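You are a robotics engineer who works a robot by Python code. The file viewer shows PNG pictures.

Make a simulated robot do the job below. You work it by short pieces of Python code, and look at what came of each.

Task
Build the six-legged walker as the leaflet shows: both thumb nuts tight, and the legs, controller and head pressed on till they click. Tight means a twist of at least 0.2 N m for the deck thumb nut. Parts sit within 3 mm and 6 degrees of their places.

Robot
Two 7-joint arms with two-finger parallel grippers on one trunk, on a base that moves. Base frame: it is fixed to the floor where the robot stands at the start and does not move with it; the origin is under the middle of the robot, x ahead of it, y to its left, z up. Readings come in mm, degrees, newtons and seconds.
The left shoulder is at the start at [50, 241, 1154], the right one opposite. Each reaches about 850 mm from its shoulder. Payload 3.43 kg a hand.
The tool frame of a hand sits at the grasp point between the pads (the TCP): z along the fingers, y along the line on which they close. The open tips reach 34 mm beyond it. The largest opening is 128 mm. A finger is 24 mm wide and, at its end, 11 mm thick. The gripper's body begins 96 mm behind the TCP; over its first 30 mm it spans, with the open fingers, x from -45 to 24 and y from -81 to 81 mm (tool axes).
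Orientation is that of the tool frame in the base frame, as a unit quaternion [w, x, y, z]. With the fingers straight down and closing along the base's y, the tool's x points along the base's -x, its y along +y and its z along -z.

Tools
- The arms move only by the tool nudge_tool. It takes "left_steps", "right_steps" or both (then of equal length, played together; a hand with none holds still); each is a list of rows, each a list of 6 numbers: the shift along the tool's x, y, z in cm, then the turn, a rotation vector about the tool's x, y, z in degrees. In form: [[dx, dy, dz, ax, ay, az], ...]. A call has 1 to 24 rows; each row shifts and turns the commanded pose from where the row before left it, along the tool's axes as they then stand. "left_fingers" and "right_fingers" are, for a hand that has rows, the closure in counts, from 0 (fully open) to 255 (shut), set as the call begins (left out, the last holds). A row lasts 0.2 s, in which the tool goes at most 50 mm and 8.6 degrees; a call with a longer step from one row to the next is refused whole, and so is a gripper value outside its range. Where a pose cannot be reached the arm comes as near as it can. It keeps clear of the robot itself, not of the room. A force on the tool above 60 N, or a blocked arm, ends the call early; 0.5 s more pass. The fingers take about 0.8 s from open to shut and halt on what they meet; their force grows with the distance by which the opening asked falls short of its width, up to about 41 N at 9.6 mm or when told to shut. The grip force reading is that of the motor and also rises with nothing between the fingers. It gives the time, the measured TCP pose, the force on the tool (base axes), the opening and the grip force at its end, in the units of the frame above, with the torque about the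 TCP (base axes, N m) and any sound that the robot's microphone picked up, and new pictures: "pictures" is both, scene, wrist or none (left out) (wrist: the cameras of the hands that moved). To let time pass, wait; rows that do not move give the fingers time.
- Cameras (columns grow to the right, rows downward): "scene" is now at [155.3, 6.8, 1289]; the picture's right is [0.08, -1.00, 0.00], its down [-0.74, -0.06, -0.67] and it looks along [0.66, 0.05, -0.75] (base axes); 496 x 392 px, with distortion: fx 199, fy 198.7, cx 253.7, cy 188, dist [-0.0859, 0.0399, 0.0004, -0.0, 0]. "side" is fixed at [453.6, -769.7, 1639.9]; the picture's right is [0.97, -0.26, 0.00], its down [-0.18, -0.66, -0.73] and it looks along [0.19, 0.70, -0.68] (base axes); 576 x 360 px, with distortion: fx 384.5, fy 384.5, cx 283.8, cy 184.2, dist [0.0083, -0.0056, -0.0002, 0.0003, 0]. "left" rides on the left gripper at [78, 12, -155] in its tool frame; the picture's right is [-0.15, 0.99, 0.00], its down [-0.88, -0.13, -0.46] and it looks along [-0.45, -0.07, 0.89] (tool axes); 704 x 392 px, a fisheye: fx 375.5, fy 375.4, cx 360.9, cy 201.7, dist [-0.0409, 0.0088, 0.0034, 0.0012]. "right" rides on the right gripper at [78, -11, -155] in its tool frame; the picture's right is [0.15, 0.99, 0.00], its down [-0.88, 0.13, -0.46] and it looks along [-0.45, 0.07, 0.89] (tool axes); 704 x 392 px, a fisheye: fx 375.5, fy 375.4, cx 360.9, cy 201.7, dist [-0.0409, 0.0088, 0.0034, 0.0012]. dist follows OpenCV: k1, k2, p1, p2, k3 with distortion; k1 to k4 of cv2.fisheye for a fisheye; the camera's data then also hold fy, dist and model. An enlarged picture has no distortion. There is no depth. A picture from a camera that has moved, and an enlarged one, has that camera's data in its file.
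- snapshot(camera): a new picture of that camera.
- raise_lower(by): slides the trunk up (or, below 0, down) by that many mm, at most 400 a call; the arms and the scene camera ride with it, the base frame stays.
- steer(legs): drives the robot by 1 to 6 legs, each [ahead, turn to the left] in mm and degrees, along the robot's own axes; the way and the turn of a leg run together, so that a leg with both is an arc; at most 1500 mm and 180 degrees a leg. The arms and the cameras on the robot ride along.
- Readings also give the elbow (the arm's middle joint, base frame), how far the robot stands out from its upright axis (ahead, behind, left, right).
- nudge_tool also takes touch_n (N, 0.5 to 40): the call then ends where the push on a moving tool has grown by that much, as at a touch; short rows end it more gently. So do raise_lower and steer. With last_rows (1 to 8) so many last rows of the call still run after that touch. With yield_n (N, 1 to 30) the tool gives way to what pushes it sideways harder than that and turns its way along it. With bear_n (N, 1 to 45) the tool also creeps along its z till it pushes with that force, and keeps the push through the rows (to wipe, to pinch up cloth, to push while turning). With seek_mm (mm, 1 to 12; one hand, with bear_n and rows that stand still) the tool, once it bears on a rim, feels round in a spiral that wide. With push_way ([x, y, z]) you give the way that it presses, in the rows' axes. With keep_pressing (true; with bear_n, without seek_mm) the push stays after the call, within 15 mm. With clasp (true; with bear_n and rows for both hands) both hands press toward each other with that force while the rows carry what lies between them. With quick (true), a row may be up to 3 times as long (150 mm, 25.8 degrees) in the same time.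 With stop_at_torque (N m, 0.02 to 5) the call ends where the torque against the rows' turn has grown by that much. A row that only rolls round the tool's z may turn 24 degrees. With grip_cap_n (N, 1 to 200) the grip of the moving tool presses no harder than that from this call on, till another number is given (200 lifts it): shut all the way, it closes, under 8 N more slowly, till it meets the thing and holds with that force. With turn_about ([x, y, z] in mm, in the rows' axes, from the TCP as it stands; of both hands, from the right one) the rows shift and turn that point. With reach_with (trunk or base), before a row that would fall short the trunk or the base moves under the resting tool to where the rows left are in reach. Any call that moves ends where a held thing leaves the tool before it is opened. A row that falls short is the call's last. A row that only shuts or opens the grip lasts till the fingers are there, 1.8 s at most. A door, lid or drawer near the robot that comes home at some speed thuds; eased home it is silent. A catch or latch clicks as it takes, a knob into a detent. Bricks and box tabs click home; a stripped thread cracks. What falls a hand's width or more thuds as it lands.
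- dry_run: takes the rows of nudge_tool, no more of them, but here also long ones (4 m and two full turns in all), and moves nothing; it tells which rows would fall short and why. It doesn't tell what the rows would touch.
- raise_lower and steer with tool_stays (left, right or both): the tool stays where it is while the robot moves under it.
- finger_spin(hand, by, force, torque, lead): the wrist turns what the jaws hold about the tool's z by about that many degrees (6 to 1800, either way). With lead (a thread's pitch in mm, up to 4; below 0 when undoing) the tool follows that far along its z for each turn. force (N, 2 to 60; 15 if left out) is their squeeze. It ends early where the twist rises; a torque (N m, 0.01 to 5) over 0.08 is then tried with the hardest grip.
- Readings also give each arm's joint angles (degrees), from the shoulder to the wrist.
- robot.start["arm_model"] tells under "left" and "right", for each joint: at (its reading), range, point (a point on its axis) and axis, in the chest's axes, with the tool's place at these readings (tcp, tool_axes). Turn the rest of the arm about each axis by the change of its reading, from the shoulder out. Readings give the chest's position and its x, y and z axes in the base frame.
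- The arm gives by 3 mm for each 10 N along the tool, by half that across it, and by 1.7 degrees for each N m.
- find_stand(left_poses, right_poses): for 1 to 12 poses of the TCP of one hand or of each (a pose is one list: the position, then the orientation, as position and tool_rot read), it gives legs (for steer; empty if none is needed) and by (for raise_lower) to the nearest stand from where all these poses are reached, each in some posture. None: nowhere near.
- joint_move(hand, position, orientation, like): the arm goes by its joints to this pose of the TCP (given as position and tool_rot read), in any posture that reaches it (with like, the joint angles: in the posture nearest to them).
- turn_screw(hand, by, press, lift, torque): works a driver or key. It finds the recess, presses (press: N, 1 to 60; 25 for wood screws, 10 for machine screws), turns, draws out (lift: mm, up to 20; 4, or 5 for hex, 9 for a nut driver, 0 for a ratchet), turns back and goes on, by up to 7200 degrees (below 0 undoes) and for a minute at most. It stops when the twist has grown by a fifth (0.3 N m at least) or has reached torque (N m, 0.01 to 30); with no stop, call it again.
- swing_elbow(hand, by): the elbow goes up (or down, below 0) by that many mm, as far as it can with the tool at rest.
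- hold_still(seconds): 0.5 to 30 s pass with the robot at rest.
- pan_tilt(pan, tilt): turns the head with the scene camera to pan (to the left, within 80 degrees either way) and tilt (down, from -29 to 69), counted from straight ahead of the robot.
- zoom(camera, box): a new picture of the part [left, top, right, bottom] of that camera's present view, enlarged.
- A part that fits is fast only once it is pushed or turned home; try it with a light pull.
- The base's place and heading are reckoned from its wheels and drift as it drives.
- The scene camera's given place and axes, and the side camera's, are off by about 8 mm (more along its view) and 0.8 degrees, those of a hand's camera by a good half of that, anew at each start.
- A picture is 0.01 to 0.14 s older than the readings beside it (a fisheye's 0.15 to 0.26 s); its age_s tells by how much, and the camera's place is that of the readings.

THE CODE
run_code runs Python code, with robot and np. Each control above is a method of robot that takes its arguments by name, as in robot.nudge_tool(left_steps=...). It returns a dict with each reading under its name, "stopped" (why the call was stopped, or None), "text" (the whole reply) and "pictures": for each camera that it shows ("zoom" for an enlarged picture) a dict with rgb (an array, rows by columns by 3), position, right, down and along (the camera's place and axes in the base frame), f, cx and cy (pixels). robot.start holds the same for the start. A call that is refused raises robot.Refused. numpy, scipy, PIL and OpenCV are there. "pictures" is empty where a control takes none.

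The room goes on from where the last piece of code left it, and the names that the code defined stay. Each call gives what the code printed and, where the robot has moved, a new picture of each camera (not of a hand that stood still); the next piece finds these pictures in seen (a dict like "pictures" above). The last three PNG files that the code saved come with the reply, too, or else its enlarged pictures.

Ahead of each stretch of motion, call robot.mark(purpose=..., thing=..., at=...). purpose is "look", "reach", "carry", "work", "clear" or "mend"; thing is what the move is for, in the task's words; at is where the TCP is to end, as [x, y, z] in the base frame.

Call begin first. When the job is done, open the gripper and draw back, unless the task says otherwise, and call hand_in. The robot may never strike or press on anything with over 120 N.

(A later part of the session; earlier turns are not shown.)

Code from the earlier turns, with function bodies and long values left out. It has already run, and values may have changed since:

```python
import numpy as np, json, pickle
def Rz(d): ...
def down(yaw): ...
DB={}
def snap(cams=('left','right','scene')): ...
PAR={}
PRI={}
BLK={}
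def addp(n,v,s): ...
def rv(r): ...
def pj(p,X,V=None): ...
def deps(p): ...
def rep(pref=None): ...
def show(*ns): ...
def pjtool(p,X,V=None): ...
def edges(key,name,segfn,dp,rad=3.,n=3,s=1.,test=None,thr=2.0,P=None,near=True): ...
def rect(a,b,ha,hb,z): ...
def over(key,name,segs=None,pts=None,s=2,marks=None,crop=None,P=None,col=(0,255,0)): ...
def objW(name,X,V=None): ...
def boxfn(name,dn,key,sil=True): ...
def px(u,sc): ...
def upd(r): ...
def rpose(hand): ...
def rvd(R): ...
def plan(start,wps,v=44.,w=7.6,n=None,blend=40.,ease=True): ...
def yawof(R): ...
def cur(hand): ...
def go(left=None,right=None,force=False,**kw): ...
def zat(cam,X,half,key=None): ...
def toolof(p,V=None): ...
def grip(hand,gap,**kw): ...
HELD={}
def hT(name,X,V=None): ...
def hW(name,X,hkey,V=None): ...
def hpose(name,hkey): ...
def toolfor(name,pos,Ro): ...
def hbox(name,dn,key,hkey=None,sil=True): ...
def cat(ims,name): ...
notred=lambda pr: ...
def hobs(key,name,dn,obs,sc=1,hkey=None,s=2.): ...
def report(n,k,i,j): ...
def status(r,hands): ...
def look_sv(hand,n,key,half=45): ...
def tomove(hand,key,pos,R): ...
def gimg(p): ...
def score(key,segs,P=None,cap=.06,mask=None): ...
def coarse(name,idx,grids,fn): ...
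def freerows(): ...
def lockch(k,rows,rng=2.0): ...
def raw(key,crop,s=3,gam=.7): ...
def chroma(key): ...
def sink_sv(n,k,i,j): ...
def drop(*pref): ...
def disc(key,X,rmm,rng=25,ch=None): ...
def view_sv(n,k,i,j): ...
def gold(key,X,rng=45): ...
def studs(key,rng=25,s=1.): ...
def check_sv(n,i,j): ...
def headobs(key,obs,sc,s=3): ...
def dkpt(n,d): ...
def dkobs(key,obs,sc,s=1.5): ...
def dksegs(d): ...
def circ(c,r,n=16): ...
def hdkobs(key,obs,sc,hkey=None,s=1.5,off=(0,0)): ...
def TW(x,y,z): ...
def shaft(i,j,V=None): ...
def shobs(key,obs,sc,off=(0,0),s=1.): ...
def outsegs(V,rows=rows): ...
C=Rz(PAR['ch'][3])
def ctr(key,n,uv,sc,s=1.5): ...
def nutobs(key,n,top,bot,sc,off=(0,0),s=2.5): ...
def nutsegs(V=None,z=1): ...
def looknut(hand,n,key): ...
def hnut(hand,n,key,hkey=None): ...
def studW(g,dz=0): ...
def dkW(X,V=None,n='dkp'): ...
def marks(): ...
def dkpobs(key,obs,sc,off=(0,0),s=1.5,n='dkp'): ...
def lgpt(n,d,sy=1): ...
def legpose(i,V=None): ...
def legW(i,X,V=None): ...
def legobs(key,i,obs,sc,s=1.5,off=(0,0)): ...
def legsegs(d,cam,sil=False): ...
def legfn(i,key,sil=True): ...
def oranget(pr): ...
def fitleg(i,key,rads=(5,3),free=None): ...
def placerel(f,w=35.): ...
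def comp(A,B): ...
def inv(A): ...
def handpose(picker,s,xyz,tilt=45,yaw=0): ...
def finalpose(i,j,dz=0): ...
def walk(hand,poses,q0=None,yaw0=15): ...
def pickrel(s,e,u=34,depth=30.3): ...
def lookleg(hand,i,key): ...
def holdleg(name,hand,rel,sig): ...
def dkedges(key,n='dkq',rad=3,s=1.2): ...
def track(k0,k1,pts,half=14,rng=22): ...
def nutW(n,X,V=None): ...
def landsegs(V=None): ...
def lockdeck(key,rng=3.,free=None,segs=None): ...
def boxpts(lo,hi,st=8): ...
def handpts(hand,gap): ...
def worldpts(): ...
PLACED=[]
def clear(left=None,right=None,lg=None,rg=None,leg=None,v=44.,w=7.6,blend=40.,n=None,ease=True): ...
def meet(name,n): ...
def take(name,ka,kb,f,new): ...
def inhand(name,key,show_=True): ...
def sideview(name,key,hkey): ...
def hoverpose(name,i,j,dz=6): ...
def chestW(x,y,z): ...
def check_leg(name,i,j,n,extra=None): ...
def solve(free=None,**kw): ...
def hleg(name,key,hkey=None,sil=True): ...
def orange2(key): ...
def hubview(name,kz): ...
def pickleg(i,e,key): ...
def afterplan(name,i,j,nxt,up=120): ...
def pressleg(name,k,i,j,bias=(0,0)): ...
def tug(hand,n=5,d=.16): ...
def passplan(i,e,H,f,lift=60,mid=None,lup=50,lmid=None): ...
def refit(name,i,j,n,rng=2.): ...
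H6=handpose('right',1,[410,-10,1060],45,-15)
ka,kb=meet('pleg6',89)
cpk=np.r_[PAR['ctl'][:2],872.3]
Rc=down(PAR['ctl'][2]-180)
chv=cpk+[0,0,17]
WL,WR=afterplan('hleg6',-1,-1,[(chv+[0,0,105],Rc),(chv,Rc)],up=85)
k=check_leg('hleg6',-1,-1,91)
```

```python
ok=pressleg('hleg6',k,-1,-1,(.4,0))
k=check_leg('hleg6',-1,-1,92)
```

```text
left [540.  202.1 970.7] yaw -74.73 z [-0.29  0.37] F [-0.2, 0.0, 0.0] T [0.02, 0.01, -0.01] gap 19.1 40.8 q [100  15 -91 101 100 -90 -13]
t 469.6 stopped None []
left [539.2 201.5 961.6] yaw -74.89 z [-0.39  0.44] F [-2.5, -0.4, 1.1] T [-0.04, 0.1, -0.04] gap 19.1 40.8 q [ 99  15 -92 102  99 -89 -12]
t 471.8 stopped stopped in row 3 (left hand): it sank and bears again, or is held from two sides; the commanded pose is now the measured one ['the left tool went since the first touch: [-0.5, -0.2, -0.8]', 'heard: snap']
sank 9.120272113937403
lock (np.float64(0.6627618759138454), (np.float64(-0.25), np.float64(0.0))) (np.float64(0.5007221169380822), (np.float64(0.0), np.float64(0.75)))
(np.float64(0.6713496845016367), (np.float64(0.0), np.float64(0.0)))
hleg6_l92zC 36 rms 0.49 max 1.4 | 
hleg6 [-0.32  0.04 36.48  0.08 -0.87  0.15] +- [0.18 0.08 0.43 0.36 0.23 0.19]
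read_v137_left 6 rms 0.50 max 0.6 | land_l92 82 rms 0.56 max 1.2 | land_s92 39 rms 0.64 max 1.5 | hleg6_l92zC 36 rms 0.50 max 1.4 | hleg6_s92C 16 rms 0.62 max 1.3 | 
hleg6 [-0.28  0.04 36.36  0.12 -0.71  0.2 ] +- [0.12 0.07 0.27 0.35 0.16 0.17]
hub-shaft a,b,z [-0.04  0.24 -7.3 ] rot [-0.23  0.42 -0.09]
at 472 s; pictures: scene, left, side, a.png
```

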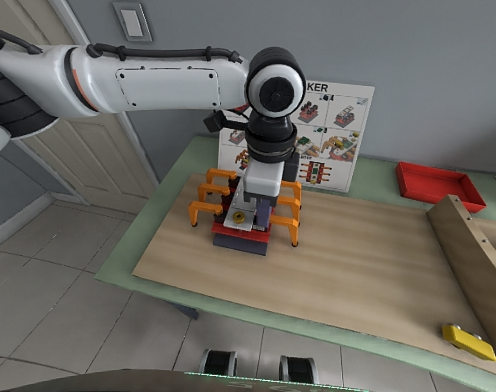

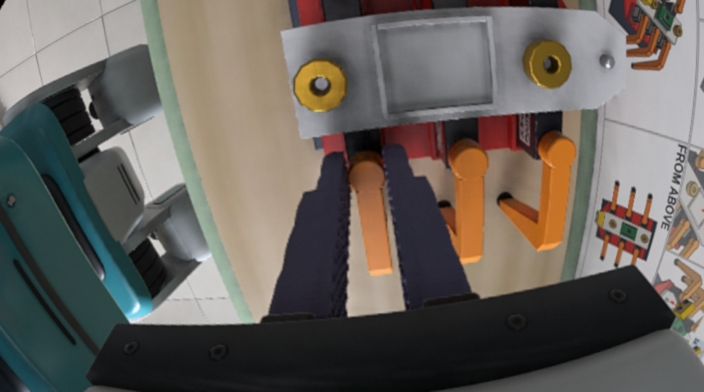

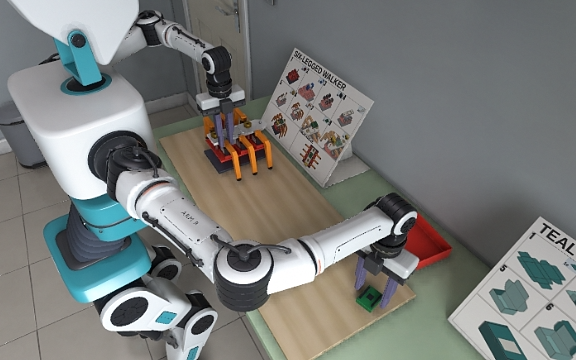

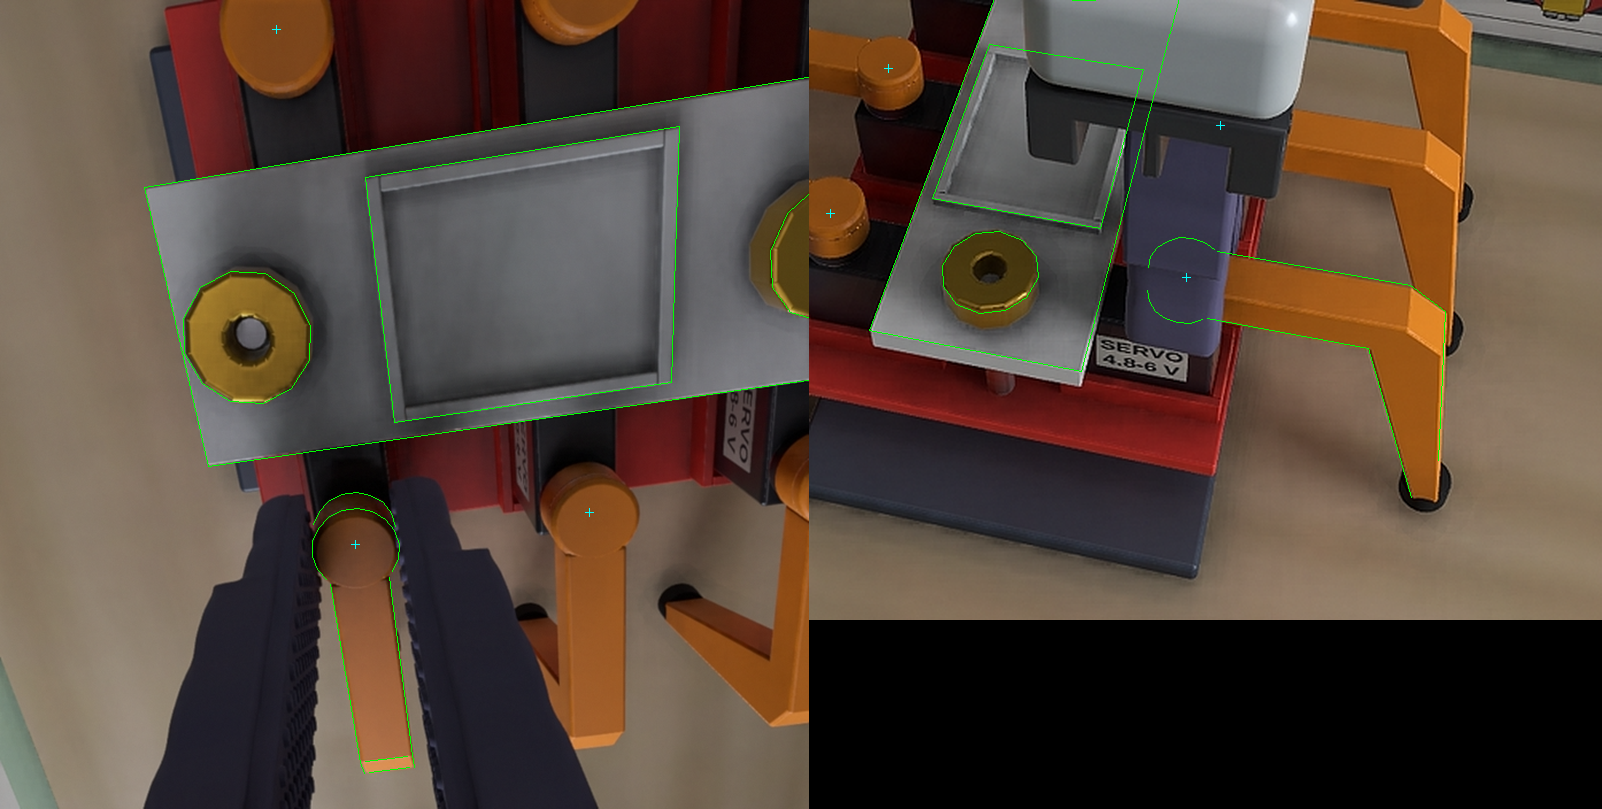

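```python
r=tug('left');assert r['stopped']
robot.mark(purpose='clear',thing='leg',at=(cur('left')[0]+[0,0,45]).tolist())
grip('left',29,pictures='none');PLACED.append((-1,-1))
snap(('right',));zat('right',objW('ctl',[0,0,8])[0],48,'r93')
addp('ctlf',np.array([21.,13.5,18.5,16.,7.,13.5]),np.array([3,3,3,4,3,4.]))
def ctlsegs(V):
    hx,y0,y1,hz,c,cz=V['ctlf'];S=[]
    for s in(1,-1): S+=rect(0,s*(y0+y1)/2,hx,(y1-y0)/2,hz)
    return np.array(S+rect(0,0,c,c,cz))
def cfp(V):
    hx,y0,y1,hz,c,cz=V['ctlf']
    return np.array([[hx,y1,hz],[hx,y0,hz],[-hx,y0,hz],[-hx,y1,hz],[hx,-y0,hz],[hx,-y1,hz],[-hx,-y1,hz],[-hx,-y0,hz],[c,c,cz],[c,-c,cz],[-c,-c,cz],[-c,c,cz]])
def cfobs(key,uv,sc,s=2.):
    p=DB[key];U=px(np.array(uv,float),sc)
    BLK['ctlfpt_'+key]=(lambda V:((pj(p,objW('ctl',cfp(V),V),V)-U)/s).ravel(),deps(p)+['ctl','ctlf','bz'])
print([b for b in BLK if b.startswith('ctl')]);drop('ctl')
cfobs('r91',[(304,292),(348,297),(309,646),(266,642),(617,334),(661,339),(597,682),(555,678),(402,421),(530,437),(511,555),(386,539)],1.3)
cfobs('r83c',[(316,278),(331,292),(167,452),(153,437),(408,392),(423,407),(261,553),(248,540),(289,374),(328,418),(274,469),(236,426)],1)
vs=[DB[k]['_v'] for k in('r91','r83c','r93')]
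solve(['ctl','ctlf']+vs);rep(['ctl']+['read_'+v for v in vs]);show('ctl');show('ctlf')
F=lambda V:objW('ctl',ctlsegs(V).reshape(-1,3),V).reshape(-1,2,3)
cat([over(k,None,np.r_[F(PAR),boxfn('ctl','ctld',k,False)(PAR)],s=1.15) for k in('r93','r83c')],'a.png')
```

```text
left [539.3 203.6 962.6] yaw -74.89 z [-0.22  0.46] F [-1.1, -0.6, 2.3] T [0.04, -0.01, -0.01] gap 19.1 41.2 q [ 99  15 -92 102  99 -89 -12]
t 473.2 stopped stopped in row 4 (left hand): the force on the tool changed by as much as was asked; the commanded pose now lies on the row's line, as far along as the tool got ['heard: pop']
rose 1.0
left [539.3 202.1 962.3] yaw -74.89 z [-0.39  0.44] F [-0.8, 0.0, -0.4] T [0.0, 0.01, 0.01] gap 29.0 0.0 q [ 99  15 -92 102  99 -89 -12]
t 473.9 stopped None []
['ctlpt_r21c', 'ctlpt_r13c', 'ctlpt_r1b']
read_v118_right 6 rms 0.83 max 1.4 | read_v136_right 6 rms 0.80 max 1.2 | read_v139_right 6 rms 0.39 max 0.6 | ctlfpt_r91 24 rms 0.30 max 0.6 | ctlfpt_r83c 24 rms 0.51 max 1.2 | 
ctl [ 777.98 -357.6    30.37] +- [0.3  0.3  0.19]
ctlf [19.81 13.74 18.31 14.92  6.75 12.85] +- [0.1  0.13 0.13 0.68 0.09 0.71]
at 474 s; pictures: scene, left, side, a.png
```

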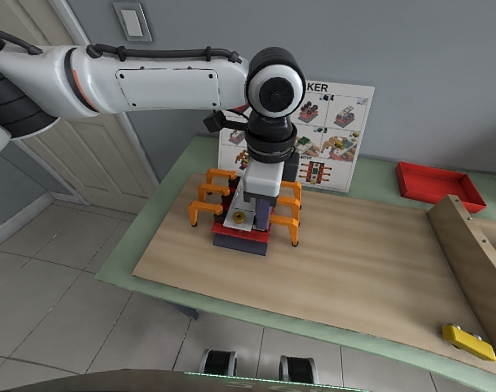

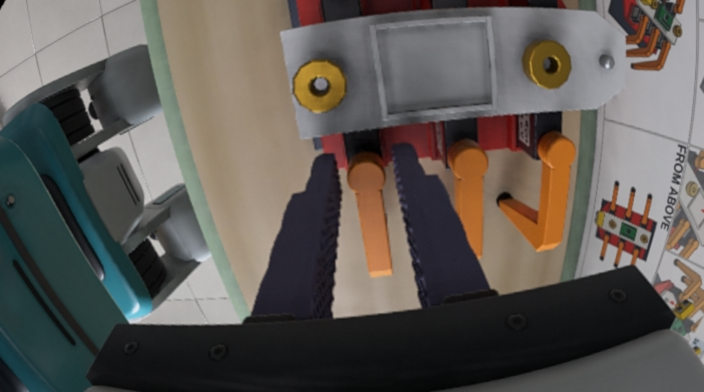

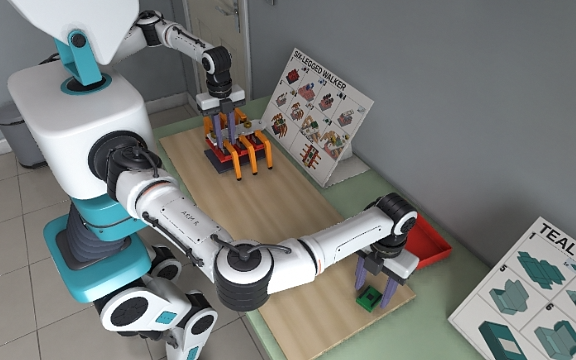

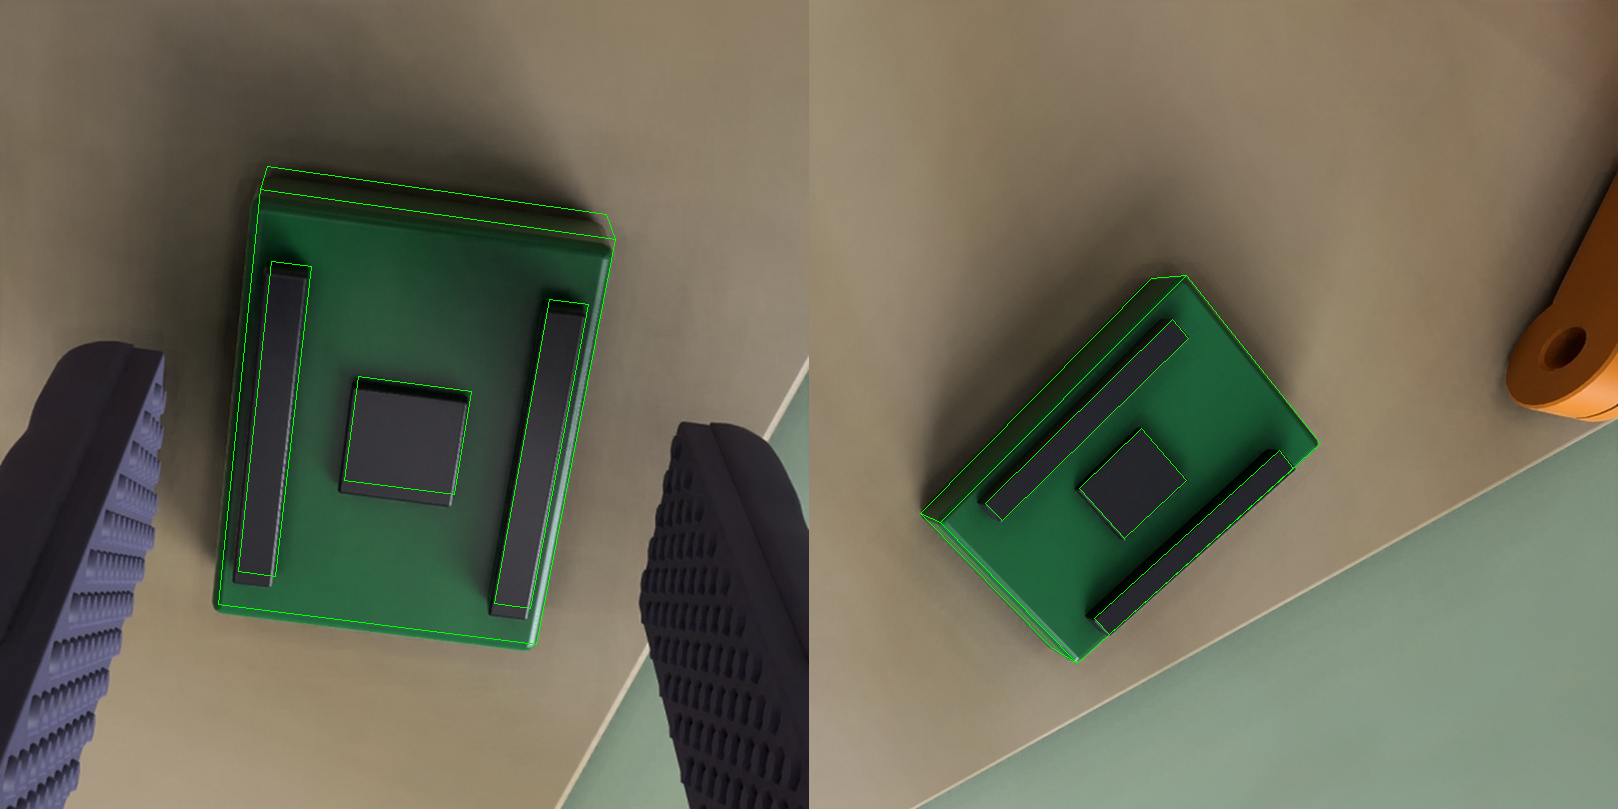

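```python
robot.mark(purpose='mend',thing='leg',at=(cur('left')[0]-[0,0,1]).tolist())
grip('left',0,pictures='none')
k=check_leg('hleg6',-1,-1,94)
```

```text
left [539.3 202.1 962.3] yaw -74.89 z [-0.39  0.44] F [-0.1, 0.2, -0.6] T [0.01, 0.01, 0.0] gap 18.9 40.7 q [ 99  15 -92 102  99 -89 -12]
t 474.5 stopped None []
lock (np.float64(0.6489290334619298), (np.float64(-0.5), np.float64(0.25))) (np.float64(0.49370298725365974), (np.float64(0.0), np.float64(0.75)))
(np.float64(0.6267427035947215), (np.float64(-0.5), np.float64(0.0)))
hleg6_l94zC 33 rms 0.58 max 1.5 | 
hleg6 [-0.57  0.06 35.63  0.02 -1.04  0.12] +- [0.19 0.08 0.43 0.36 0.23 0.16]
read_v140_left 6 rms 0.84 max 1.6 | land_l94 81 rms 0.64 max 1.4 | land_s94 40 rms 0.68 max 1.6 | hleg6_l94zC 33 rms 0.60 max 1.7 | hleg6_s94C 16 rms 0.69 max 1.4 | 
hleg6 [-0.45  0.05 35.33  0.1  -0.76  0.17] +- [0.12 0.08 0.27 0.35 0.16 0.15]
hub-shaft a,b,z [ 0.13  0.19 -6.07] rot [-0.28  0.37 -0.06]
at 475 s; pictures: scene, left, side, a.png
```

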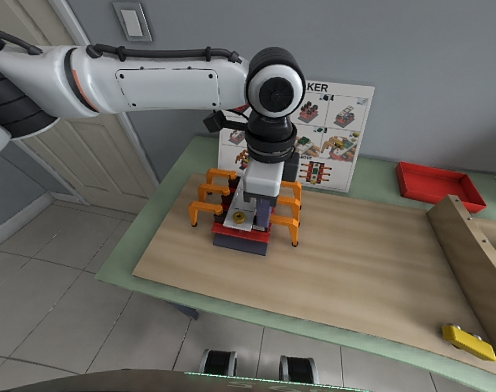

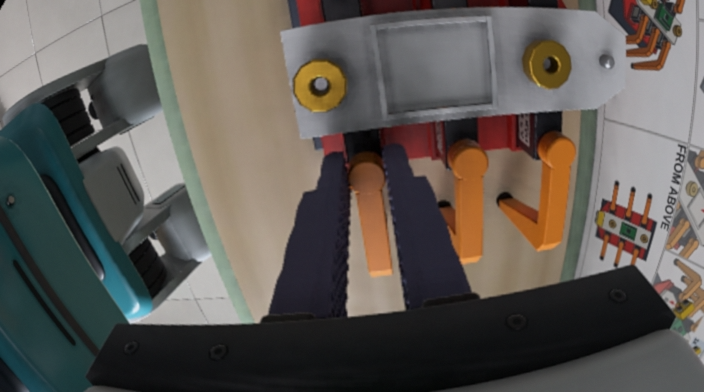

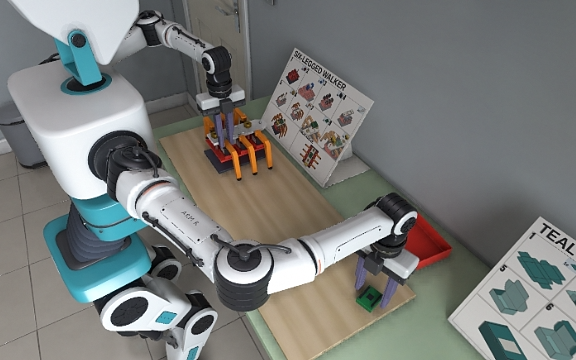

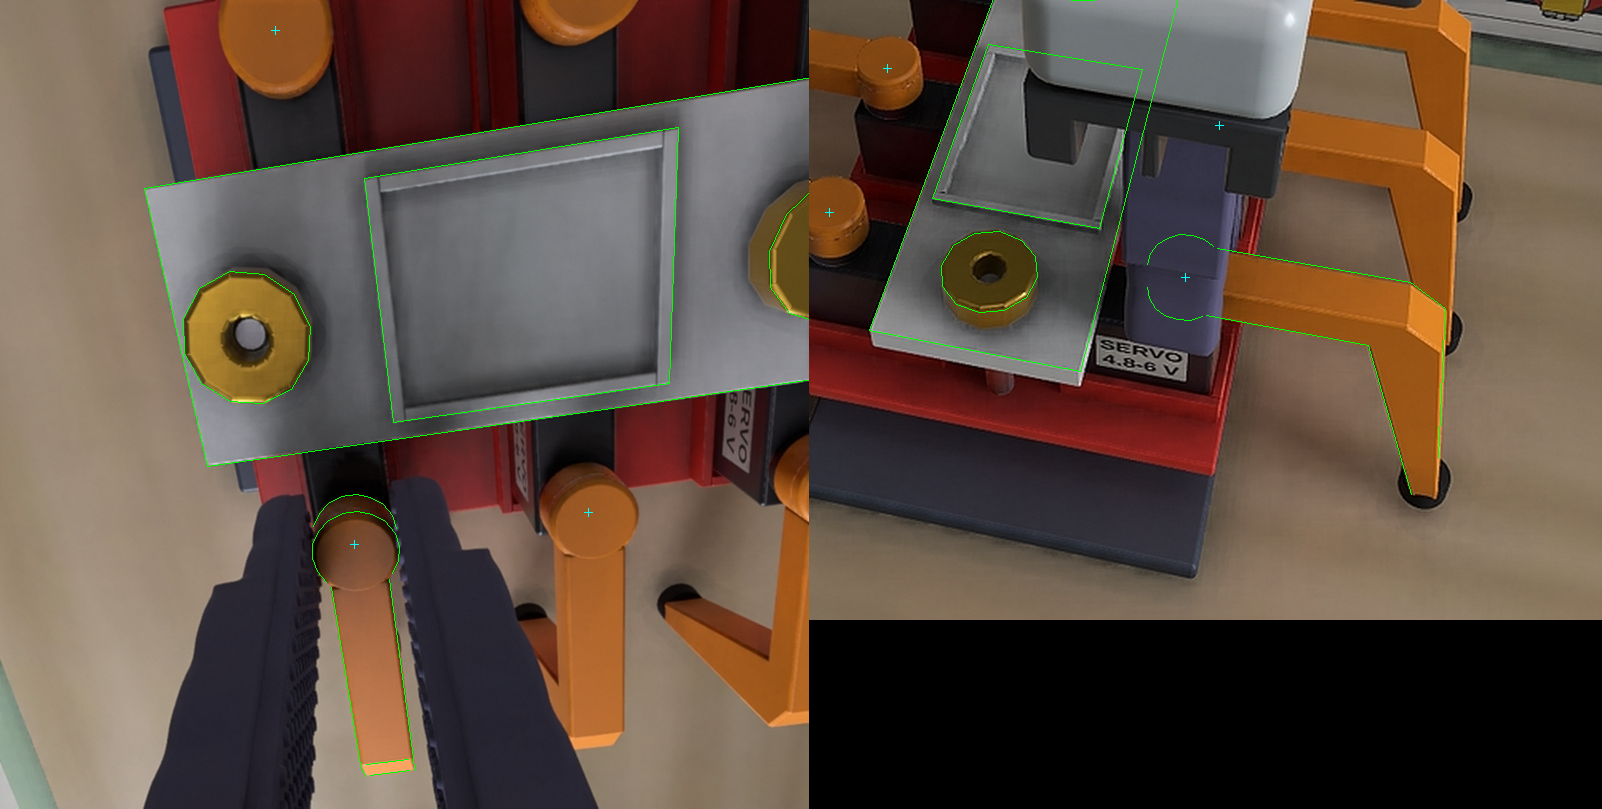

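```python
r=robot.nudge_tool(left_steps=[[0.]*6]*3,bear_n=20,seek_mm=1,pictures='none');upd(r);status(r,['left'])
k=check_leg('hleg6',-1,-1,95)
```

```text
left [539.5 201.3 961. ] yaw -74.80 z [-0.55  0.42] F [-2.0, -1.0, 1.2] T [-0.1, 0.07, 0.02] gap 18.9 40.6 q [ 99  15 -92 102  99 -90 -12]
t 476.2 stopped stopped in row 3 (left hand): it sank and bears again, or is held from two sides; the commanded pose is now the measured one ['the left tool went since the first touch: [0.0, -0.2, -0.8]', 'heard: snap']
lock (np.float64(0.6523829921189085), (np.float64(-0.5), np.float64(0.25))) (np.float64(0.48572081717284005), (np.float64(0.0), np.float64(0.75)))
(np.float64(0.6755050992013696), (np.float64(0.0), np.float64(0.0)))
hleg6_l95zC 43 rms 0.57 max 1.9 | 
hleg6 [-0.44  0.07 35.26  0.03 -0.91  0.14] +- [0.18 0.07 0.43 0.35 0.23 0.12]
read_v142_left 6 rms 0.73 max 1.4 | land_l95 81 rms 0.55 max 1.1 | land_s95 39 rms 0.66 max 1.6 | hleg6_l95zC 43 rms 0.60 max 2.0 | hleg6_s95C 16 rms 0.65 max 1.3 | 
hleg6 [-0.4   0.06 35.17  0.11 -0.71  0.17] +- [0.12 0.07 0.27 0.34 0.17 0.12]
hub-shaft a,b,z [ 0.03  0.   -7.12] rot [-0.16  0.57 -0.05]
at 476 s; pictures: scene, side, a.png
```

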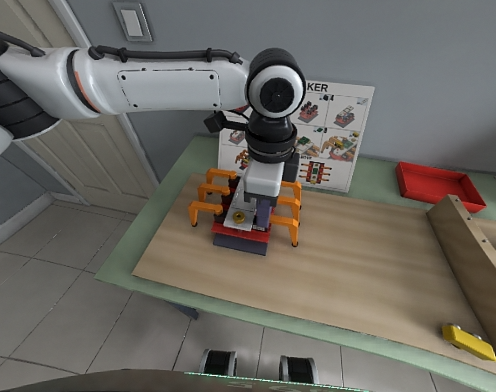

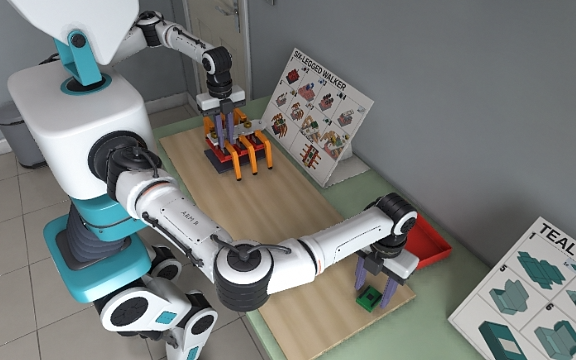

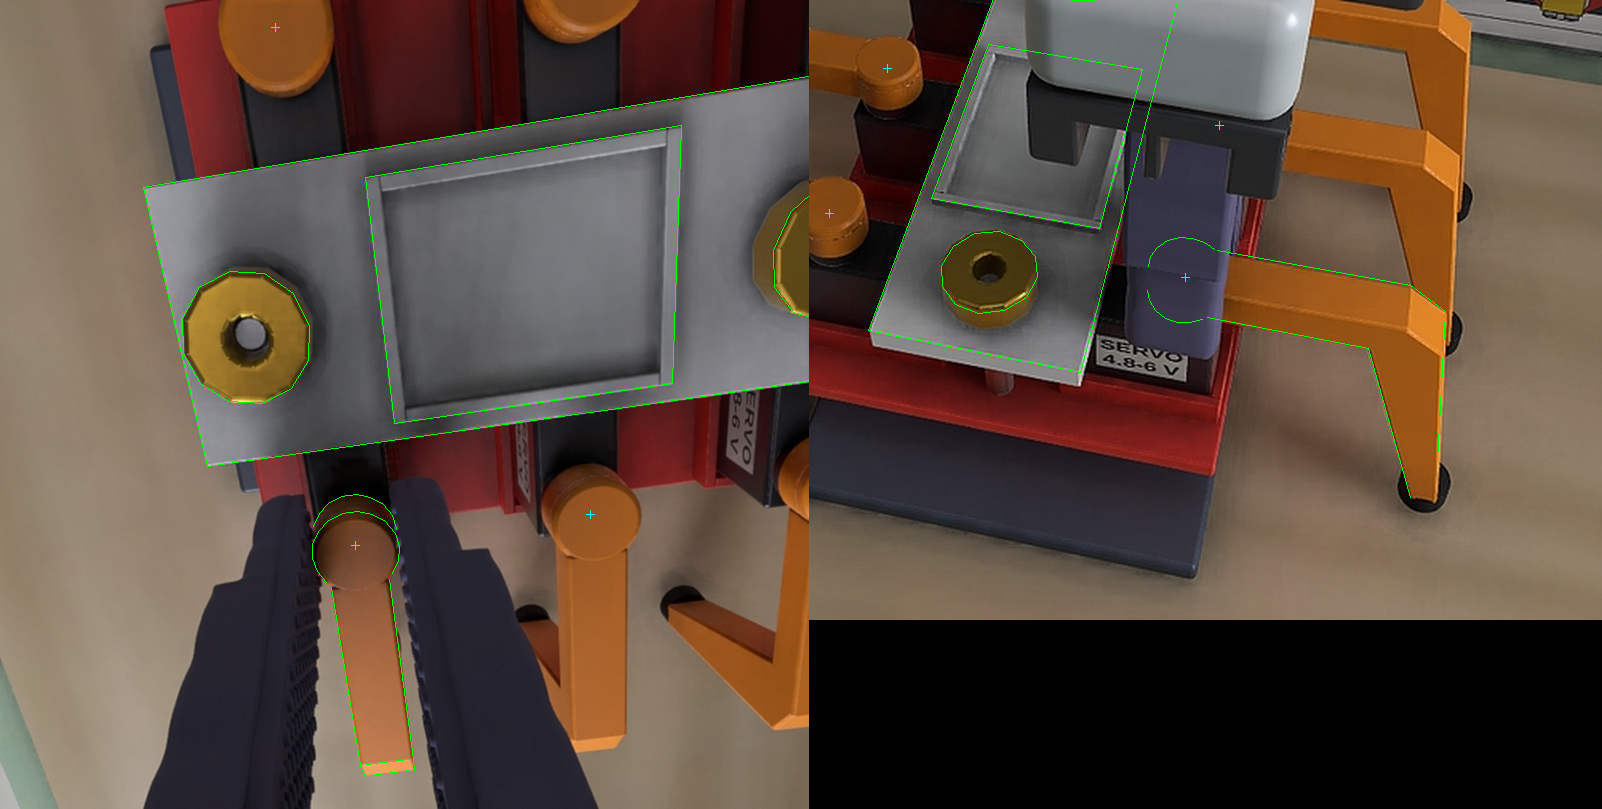

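```python
robot.mark(purpose='clear',thing='leg',at=(cur('left')[0]+[0,0,45]).tolist())
grip('left',29,pictures='none')
CF=lambda V:objW('ctl',ctlsegs(V).reshape(-1,3),V).reshape(-1,2,3)
snap(('right',));zat('right',objW('ctl',[0,0,8])[0],48,'r96');v=DB['r96']['_v'];solve([v])
S=CF(PAR);g=np.arange(-3,3.1,.2);print(coarse(v,[0,1],[g,g],lambda:score('r96',S,cap=.12)))
for rad in(3,2): edges('r96','ctlf',CF,['ctl','ctlf','bz'],rad=rad,n=4,s=1.2,thr=4);solve([v,'ctl','ctlf'])
rep(['ctl','read_'+v]);show('ctl');show('ctlf');t,R=toolof(DB['r96']);print('tool in ctl',Rz(-PAR['ctl'][2])@(t-objW('ctl',[0,0,0])[0]),yawof(R),DB['r96']['read'][0],t)
over('r96','a.png',np.r_[CF(PAR),boxfn('ctl','ctld','r96',False)(PAR)],s=1.3)
```

```text
left [540.3 202.7 959.7] yaw -74.80 z [-0.55  0.42] F [-0.2, 0.2, 0.3] T [0.0, 0.01, 0.0] gap 28.9 0.1 q [ 99  15 -92 101  99 -90 -13]
t 476.9 stopped None []
(np.float64(0.9449835377360435), (np.float64(0.400000000000003), np.float64(-1.799999999999999)))
ctlfpt_r91 24 rms 0.45 max 0.9 | ctlfpt_r83c 24 rms 0.49 max 1.1 | read_v144_right 6 rms 1.18 max 2.4 | ctlf_r96 47 rms 0.20 max 0.5 | 
ctl [ 777.95 -357.61   30.31] +- [0.07 0.08 0.12]
ctlf [19.86 13.78 18.39 14.96  6.82 12.96] +- [0.05 0.06 0.06 0.18 0.04 0.21]
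tool in ctl [ 0.57 -0.88 57.43] -149.6521382950305 [ 777.7 -358.4  889.1] [ 778.89 -358.08  888.55]
at 477 s; pictures: scene, left, side, a.png
```

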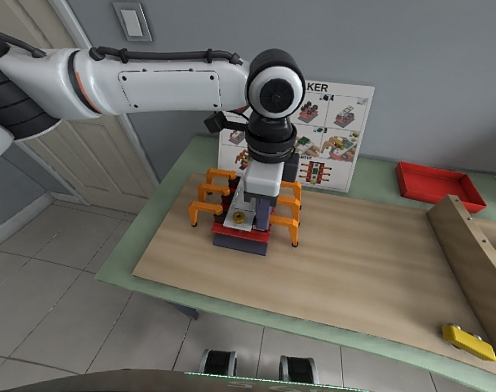

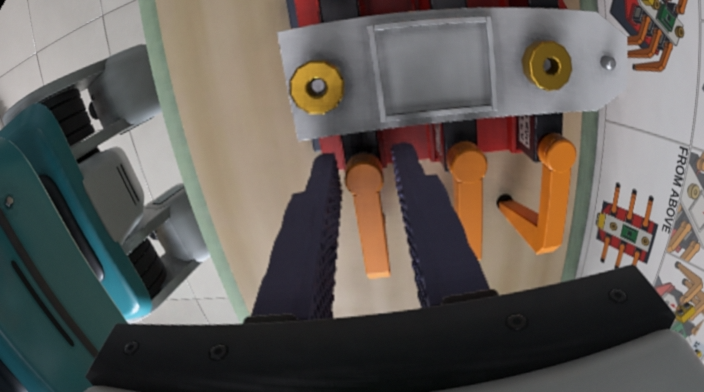

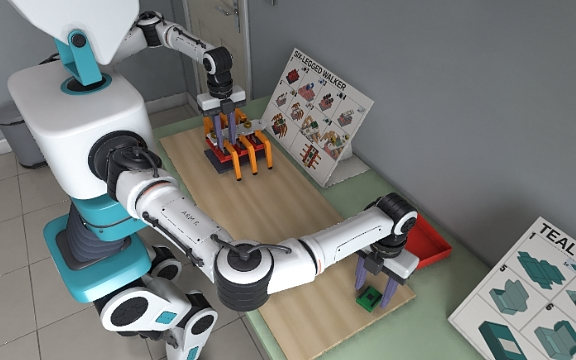

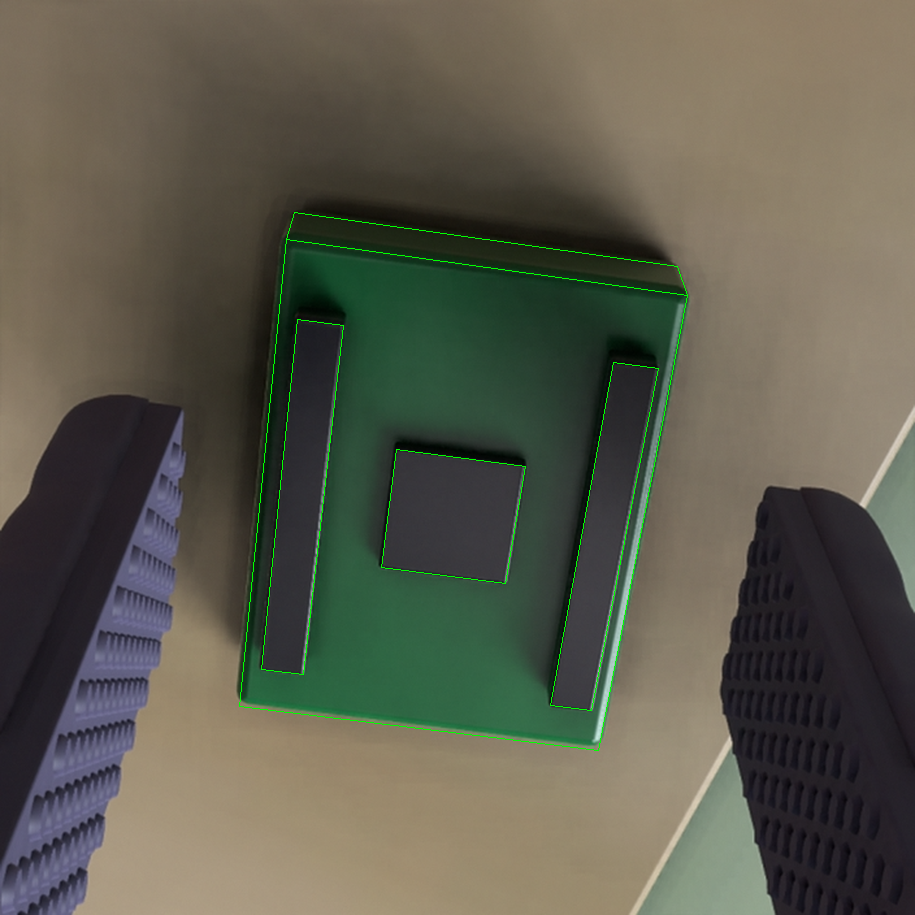

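```python
tg=tomove('right','r96',objW('ctl',[0,0,39.8])[0],down(PAR['ctl'][2]-180))
robot.mark(purpose='reach',thing='controller',at=tg[0].tolist())
go(right=[tg],v=12,pictures='none');grip('right',0)
R0c=np.diag([1.,-1,-1]);HELD['hctl']=('right',R0c);addp('hctl',np.array([0,0,39.8,0,0,0.]),np.array([1.5,.4,1.5,.5,1.,.4]))
HC=lambda V:hT('hctl',ctlsegs(V).reshape(-1,3),V).reshape(-1,2,3)
def inctl(key):
    t,R=rpose('right');zat('right',t+R@hT('hctl',[0,0,8])[0],42,key);g=np.arange(-2,2.1,.2)
    print(coarse('hctl',[0,1],[g,np.arange(-1,1.1,.2)],lambda:score(key,HC(PAR),pjtool,cap=.12)))
    for rad in(3,2): edges(key,'hctl',HC,['hctl','ctlf'],rad=rad,n=4,s=1.,thr=4,P=pjtool);solve(['hctl'])
    rep(['hctl_'+key]);show('hctl');return over(key,None,np.r_[HC(PAR),hbox('hctl','ctld',key,sil=False)(PAR)],s=1.2,P=pjtool)
inctl('r97z').save('a.png')
print(PAR['dkd'],PAR['dkq'])
cg=dkW([0,0,PAR['dkd'][0]],n='dkq')[0];cR=Rz(PAR['ch'][3]+PAR['dkq'][2]);print(cg,yawof(cR))
hvc=toolfor('hctl',cg+[0,0,9],cR);p0,R0=cur('right');pl,Rl=cur('left')
Lpark=(TW(570,310,1035).ravel(),rv(-35*C[:,0])@down(-75));print(Lpark[1][:,2],C[:,1])
WR=[(p0+[0,0,115],R0),(hvc[0]+[0,0,50],hvc[1]),hvc];WL=[(pl+[0,0,62],Rl),Lpark]
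clear(WL,WR,v=32,blend=30);go(WL,WR,v=32,blend=30,dry=True)
```

```text
right [ 777.9 -358.4  871.5] yaw -149.73 z [ 0.14 -0.08] F [0.0, -0.3, -0.7] T [0.0, 0.01, -0.01] gap 56.6 0.2 q [ 68  86 -75  81 -90  83 -13]
t 478.1 stopped None []
right [ 777.9 -358.3  871.4] yaw -149.62 z [ 0.14 -0.08] F [1.2, -0.1, 0.1] T [0.02, -0.01, 0.01] gap 40.8 41.2 q [ 68  86 -75  81 -90  83 -13]
t 479.3 stopped None []
(np.float64(0.9471320211026608), (np.float64(0.39999999999999947), np.float64(0.19999999999999973)))
hctl_r97z 48 rms 0.23 max 0.6 | 
hctl [ 0.49  0.13 39.34 -0.21 -0.05  0.05] +- [0.18 0.08 0.29 0.32 0.29 0.13]
[  6.44   2.89  30.17  24.37  56.95 -57.11 101.86   7.02 -73.85  29.   119.48  15.96  96.25] [-11.75   0.08   0.01  28.36]
[566.84 261.64 926.82] -164.9356044895658
[ 0.15 -0.55 -0.82] [-0.26  0.97  0.  ]
hands [471, 471, 469, 448, 418, 395, 378, 362, 346, 330, 314, 298, 283, 267, 251, 235, 220, 204, 188, 173, 157, 142, 127, 110]
L-world [2, 5, 16, 29, 41, 46, 47, 48, 48, 49, 50, 53, 56, 57, 58, 58, 59, 61, 65, 71, 79, 87, 94, 96]
R-world [98, 110, 112, 95, 65, 42, 38, 40, 42, 51, 76, 107, 139, 144, 112, 82, 58, 47, 49, 51, 47, 49, 34, 1]
board [40, 75, 108, 123, 125, 127, 129, 131, 133, 135, 137, 139, 141, 143, 145, 147, 149, 151, 153, 155, 157, 159, 144, 110]
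24 rows every row is in reach
left sim [ 94.39  68.49 -82.09  97.91 125.65 -87.81 -66.06] 0.0008956483936888189
right sim [105.36   2.74 -98.75  81.18 -73.58  84.51  85.06] 0.003586641501770727
at 479 s; pictures: scene, right, side, a.png
```

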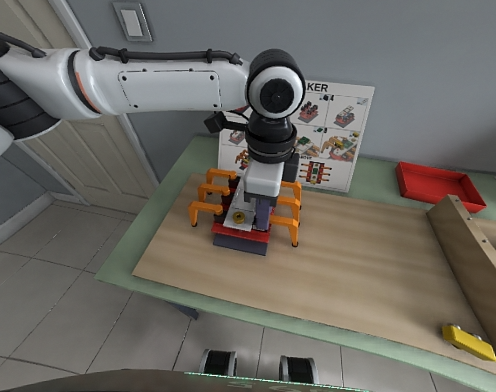

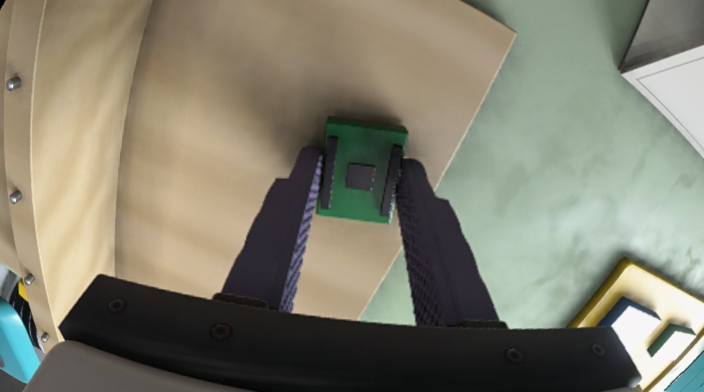

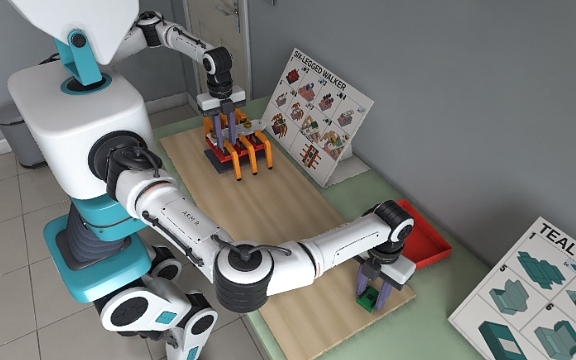

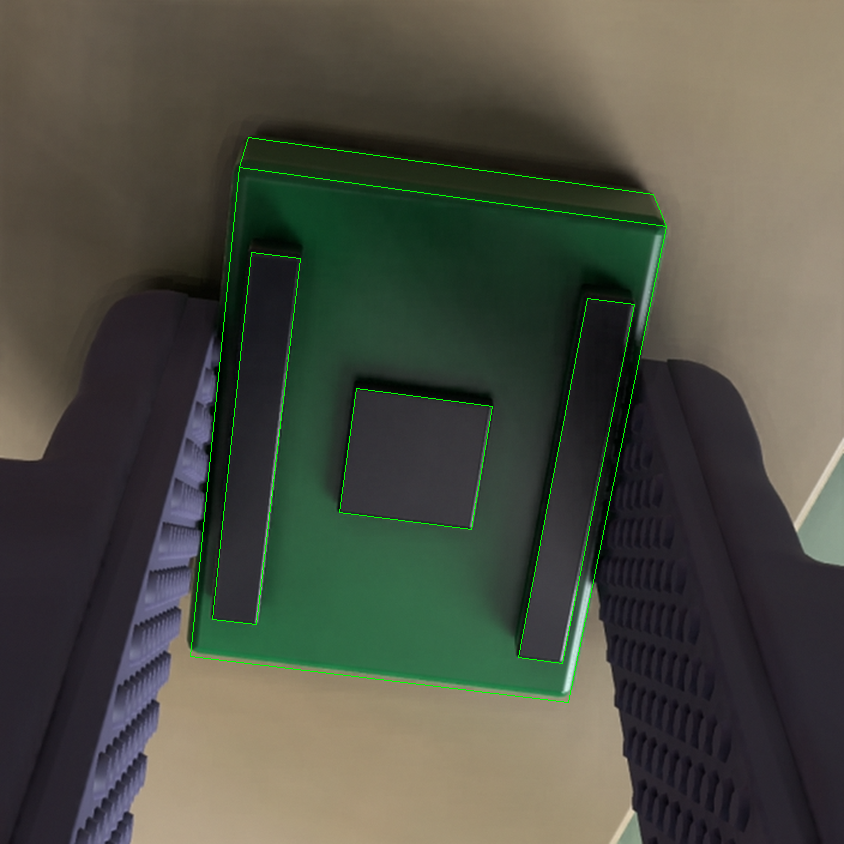

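```python
d=hvc[0]-p0;d[2]=0;d/=np.linalg.norm(d)
WR=[(p0+[0,0,35],R0),(p0+60*d+[0,0,116],R0),(hvc[0]+[0,0,38],hvc[1]),hvc]
N=len(plan(cur('right'),WR,33.5,7.6,None,25));print(N)
clear(WL,WR,v=34.5,blend=25)
robot.mark(purpose='carry',thing='controller',at=(hvc[0]-[0,0,9]).tolist())
r=go(WL,WR,v=34.5,blend=25)
def check_ctl(n):
    k='r%d'%n;ks='s%d'%n;kl='l%d'%n;snap(('scene','left','right'))
    zat('right',cg+C@np.array([15,0,5.]),85,k);zat('scene',cg+[0,0,5],70,ks);zat('left',cg+[0,0,5],80,kl)
    print('lock',lockdeck(k),lockdeck(ks,1.),lockdeck(kl));drop('hctl');PRI['hctl']=(PAR['hctl'].copy(),np.array([.8,.3,.8,.5,.8,.4]));inctl(k+'z')
    rep(['land_'+k,'land_'+ks,'land_'+kl,'read_'+DB[k]['_v']]);o,Ro=hpose('hctl',k);print('ctl-frame a,b,z',C.T@(o-cg),'rot',C.T@rvd(Ro@cR.T))
    S=lambda q:np.r_[landsegs(),hbox('hctl','ctld',q,k,False)(PAR),hW('hctl',ctlsegs(PAR).reshape(-1,3),k).reshape(-1,2,3)]
    cat([over(k,None,S(k),s=1.),over(ks,None,S(ks),s=1.4,crop=(60,0,640,548)),over(kl,None,S(kl),s=.8)],'a.png');return k
k=check_ctl(98)
```

```text
24
hands [472, 468, 448, 427, 405, 383, 366, 349, 333, 317, 301, 285, 269, 252, 236, 221, 205, 189, 173, 156, 139, 122, 113, 110]
L-world [2, 5, 16, 29, 41, 46, 47, 48, 48, 49, 50, 53, 56, 57, 58, 58, 59, 61, 65, 71, 79, 87, 94, 96]
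R-world [80, 100, 87, 68, 53, 35, 35, 36, 38, 56, 85, 117, 150, 128, 96, 66, 42, 38, 39, 36, 37, 35, 10, 1]
board [16, 45, 73, 100, 122, 124, 126, 127, 129, 130, 132, 133, 135, 136, 138, 139, 141, 142, 144, 145, 146, 145, 120, 110]
left [ 470.7  447.  1035.7] yaw -75.07 z [  8.59 -31.55] F [-0.4, -0.7, 0.7] T [-0.02, -0.03, -0.03] gap 28.9 0.1 q [ 87  68 -73  98 123 -90 -64]
right [565.5 263.6 975.3] yaw -164.71 z [-0.05  0.34] F [-0.2, -0.4, -0.3] T [0.04, -0.02, 0.03] gap 40.8 40.8 q [ 94   3 -85  81 -87  96  87]
t 484.5 stopped None []
lock (np.float64(0.7089946185222384), (np.float64(0.75), np.float64(1.0))) (np.float64(0.6277243795452472), (np.float64(0.75), np.float64(0.5))) (np.float64(0.5037481046721024), (np.float64(-1.25), np.float64(0.0)))
(np.float64(0.9334533554409526), (np.float64(-4.440892098500626e-16), np.float64(-2.220446049250313e-16)))
hctl_r98z 48 rms 0.24 max 0.6 | 
hctl [ 0.57  0.18 39.18 -0.26 -0.19 -0.01] +- [0.17 0.08 0.27 0.31 0.27 0.13]
read_v146_right 6 rms 1.75 max 3.0 | land_r98 90 rms 0.68 max 1.6 | land_s98 60 rms 0.76 max 1.4 | land_l98 61 rms 0.65 max 1.6 | 
ctl-frame a,b,z [-0.41  0.94 10.8 ] rot [0.04 0.25 0.21]
at 485 s; pictures: scene, right, left, side, a.png
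```

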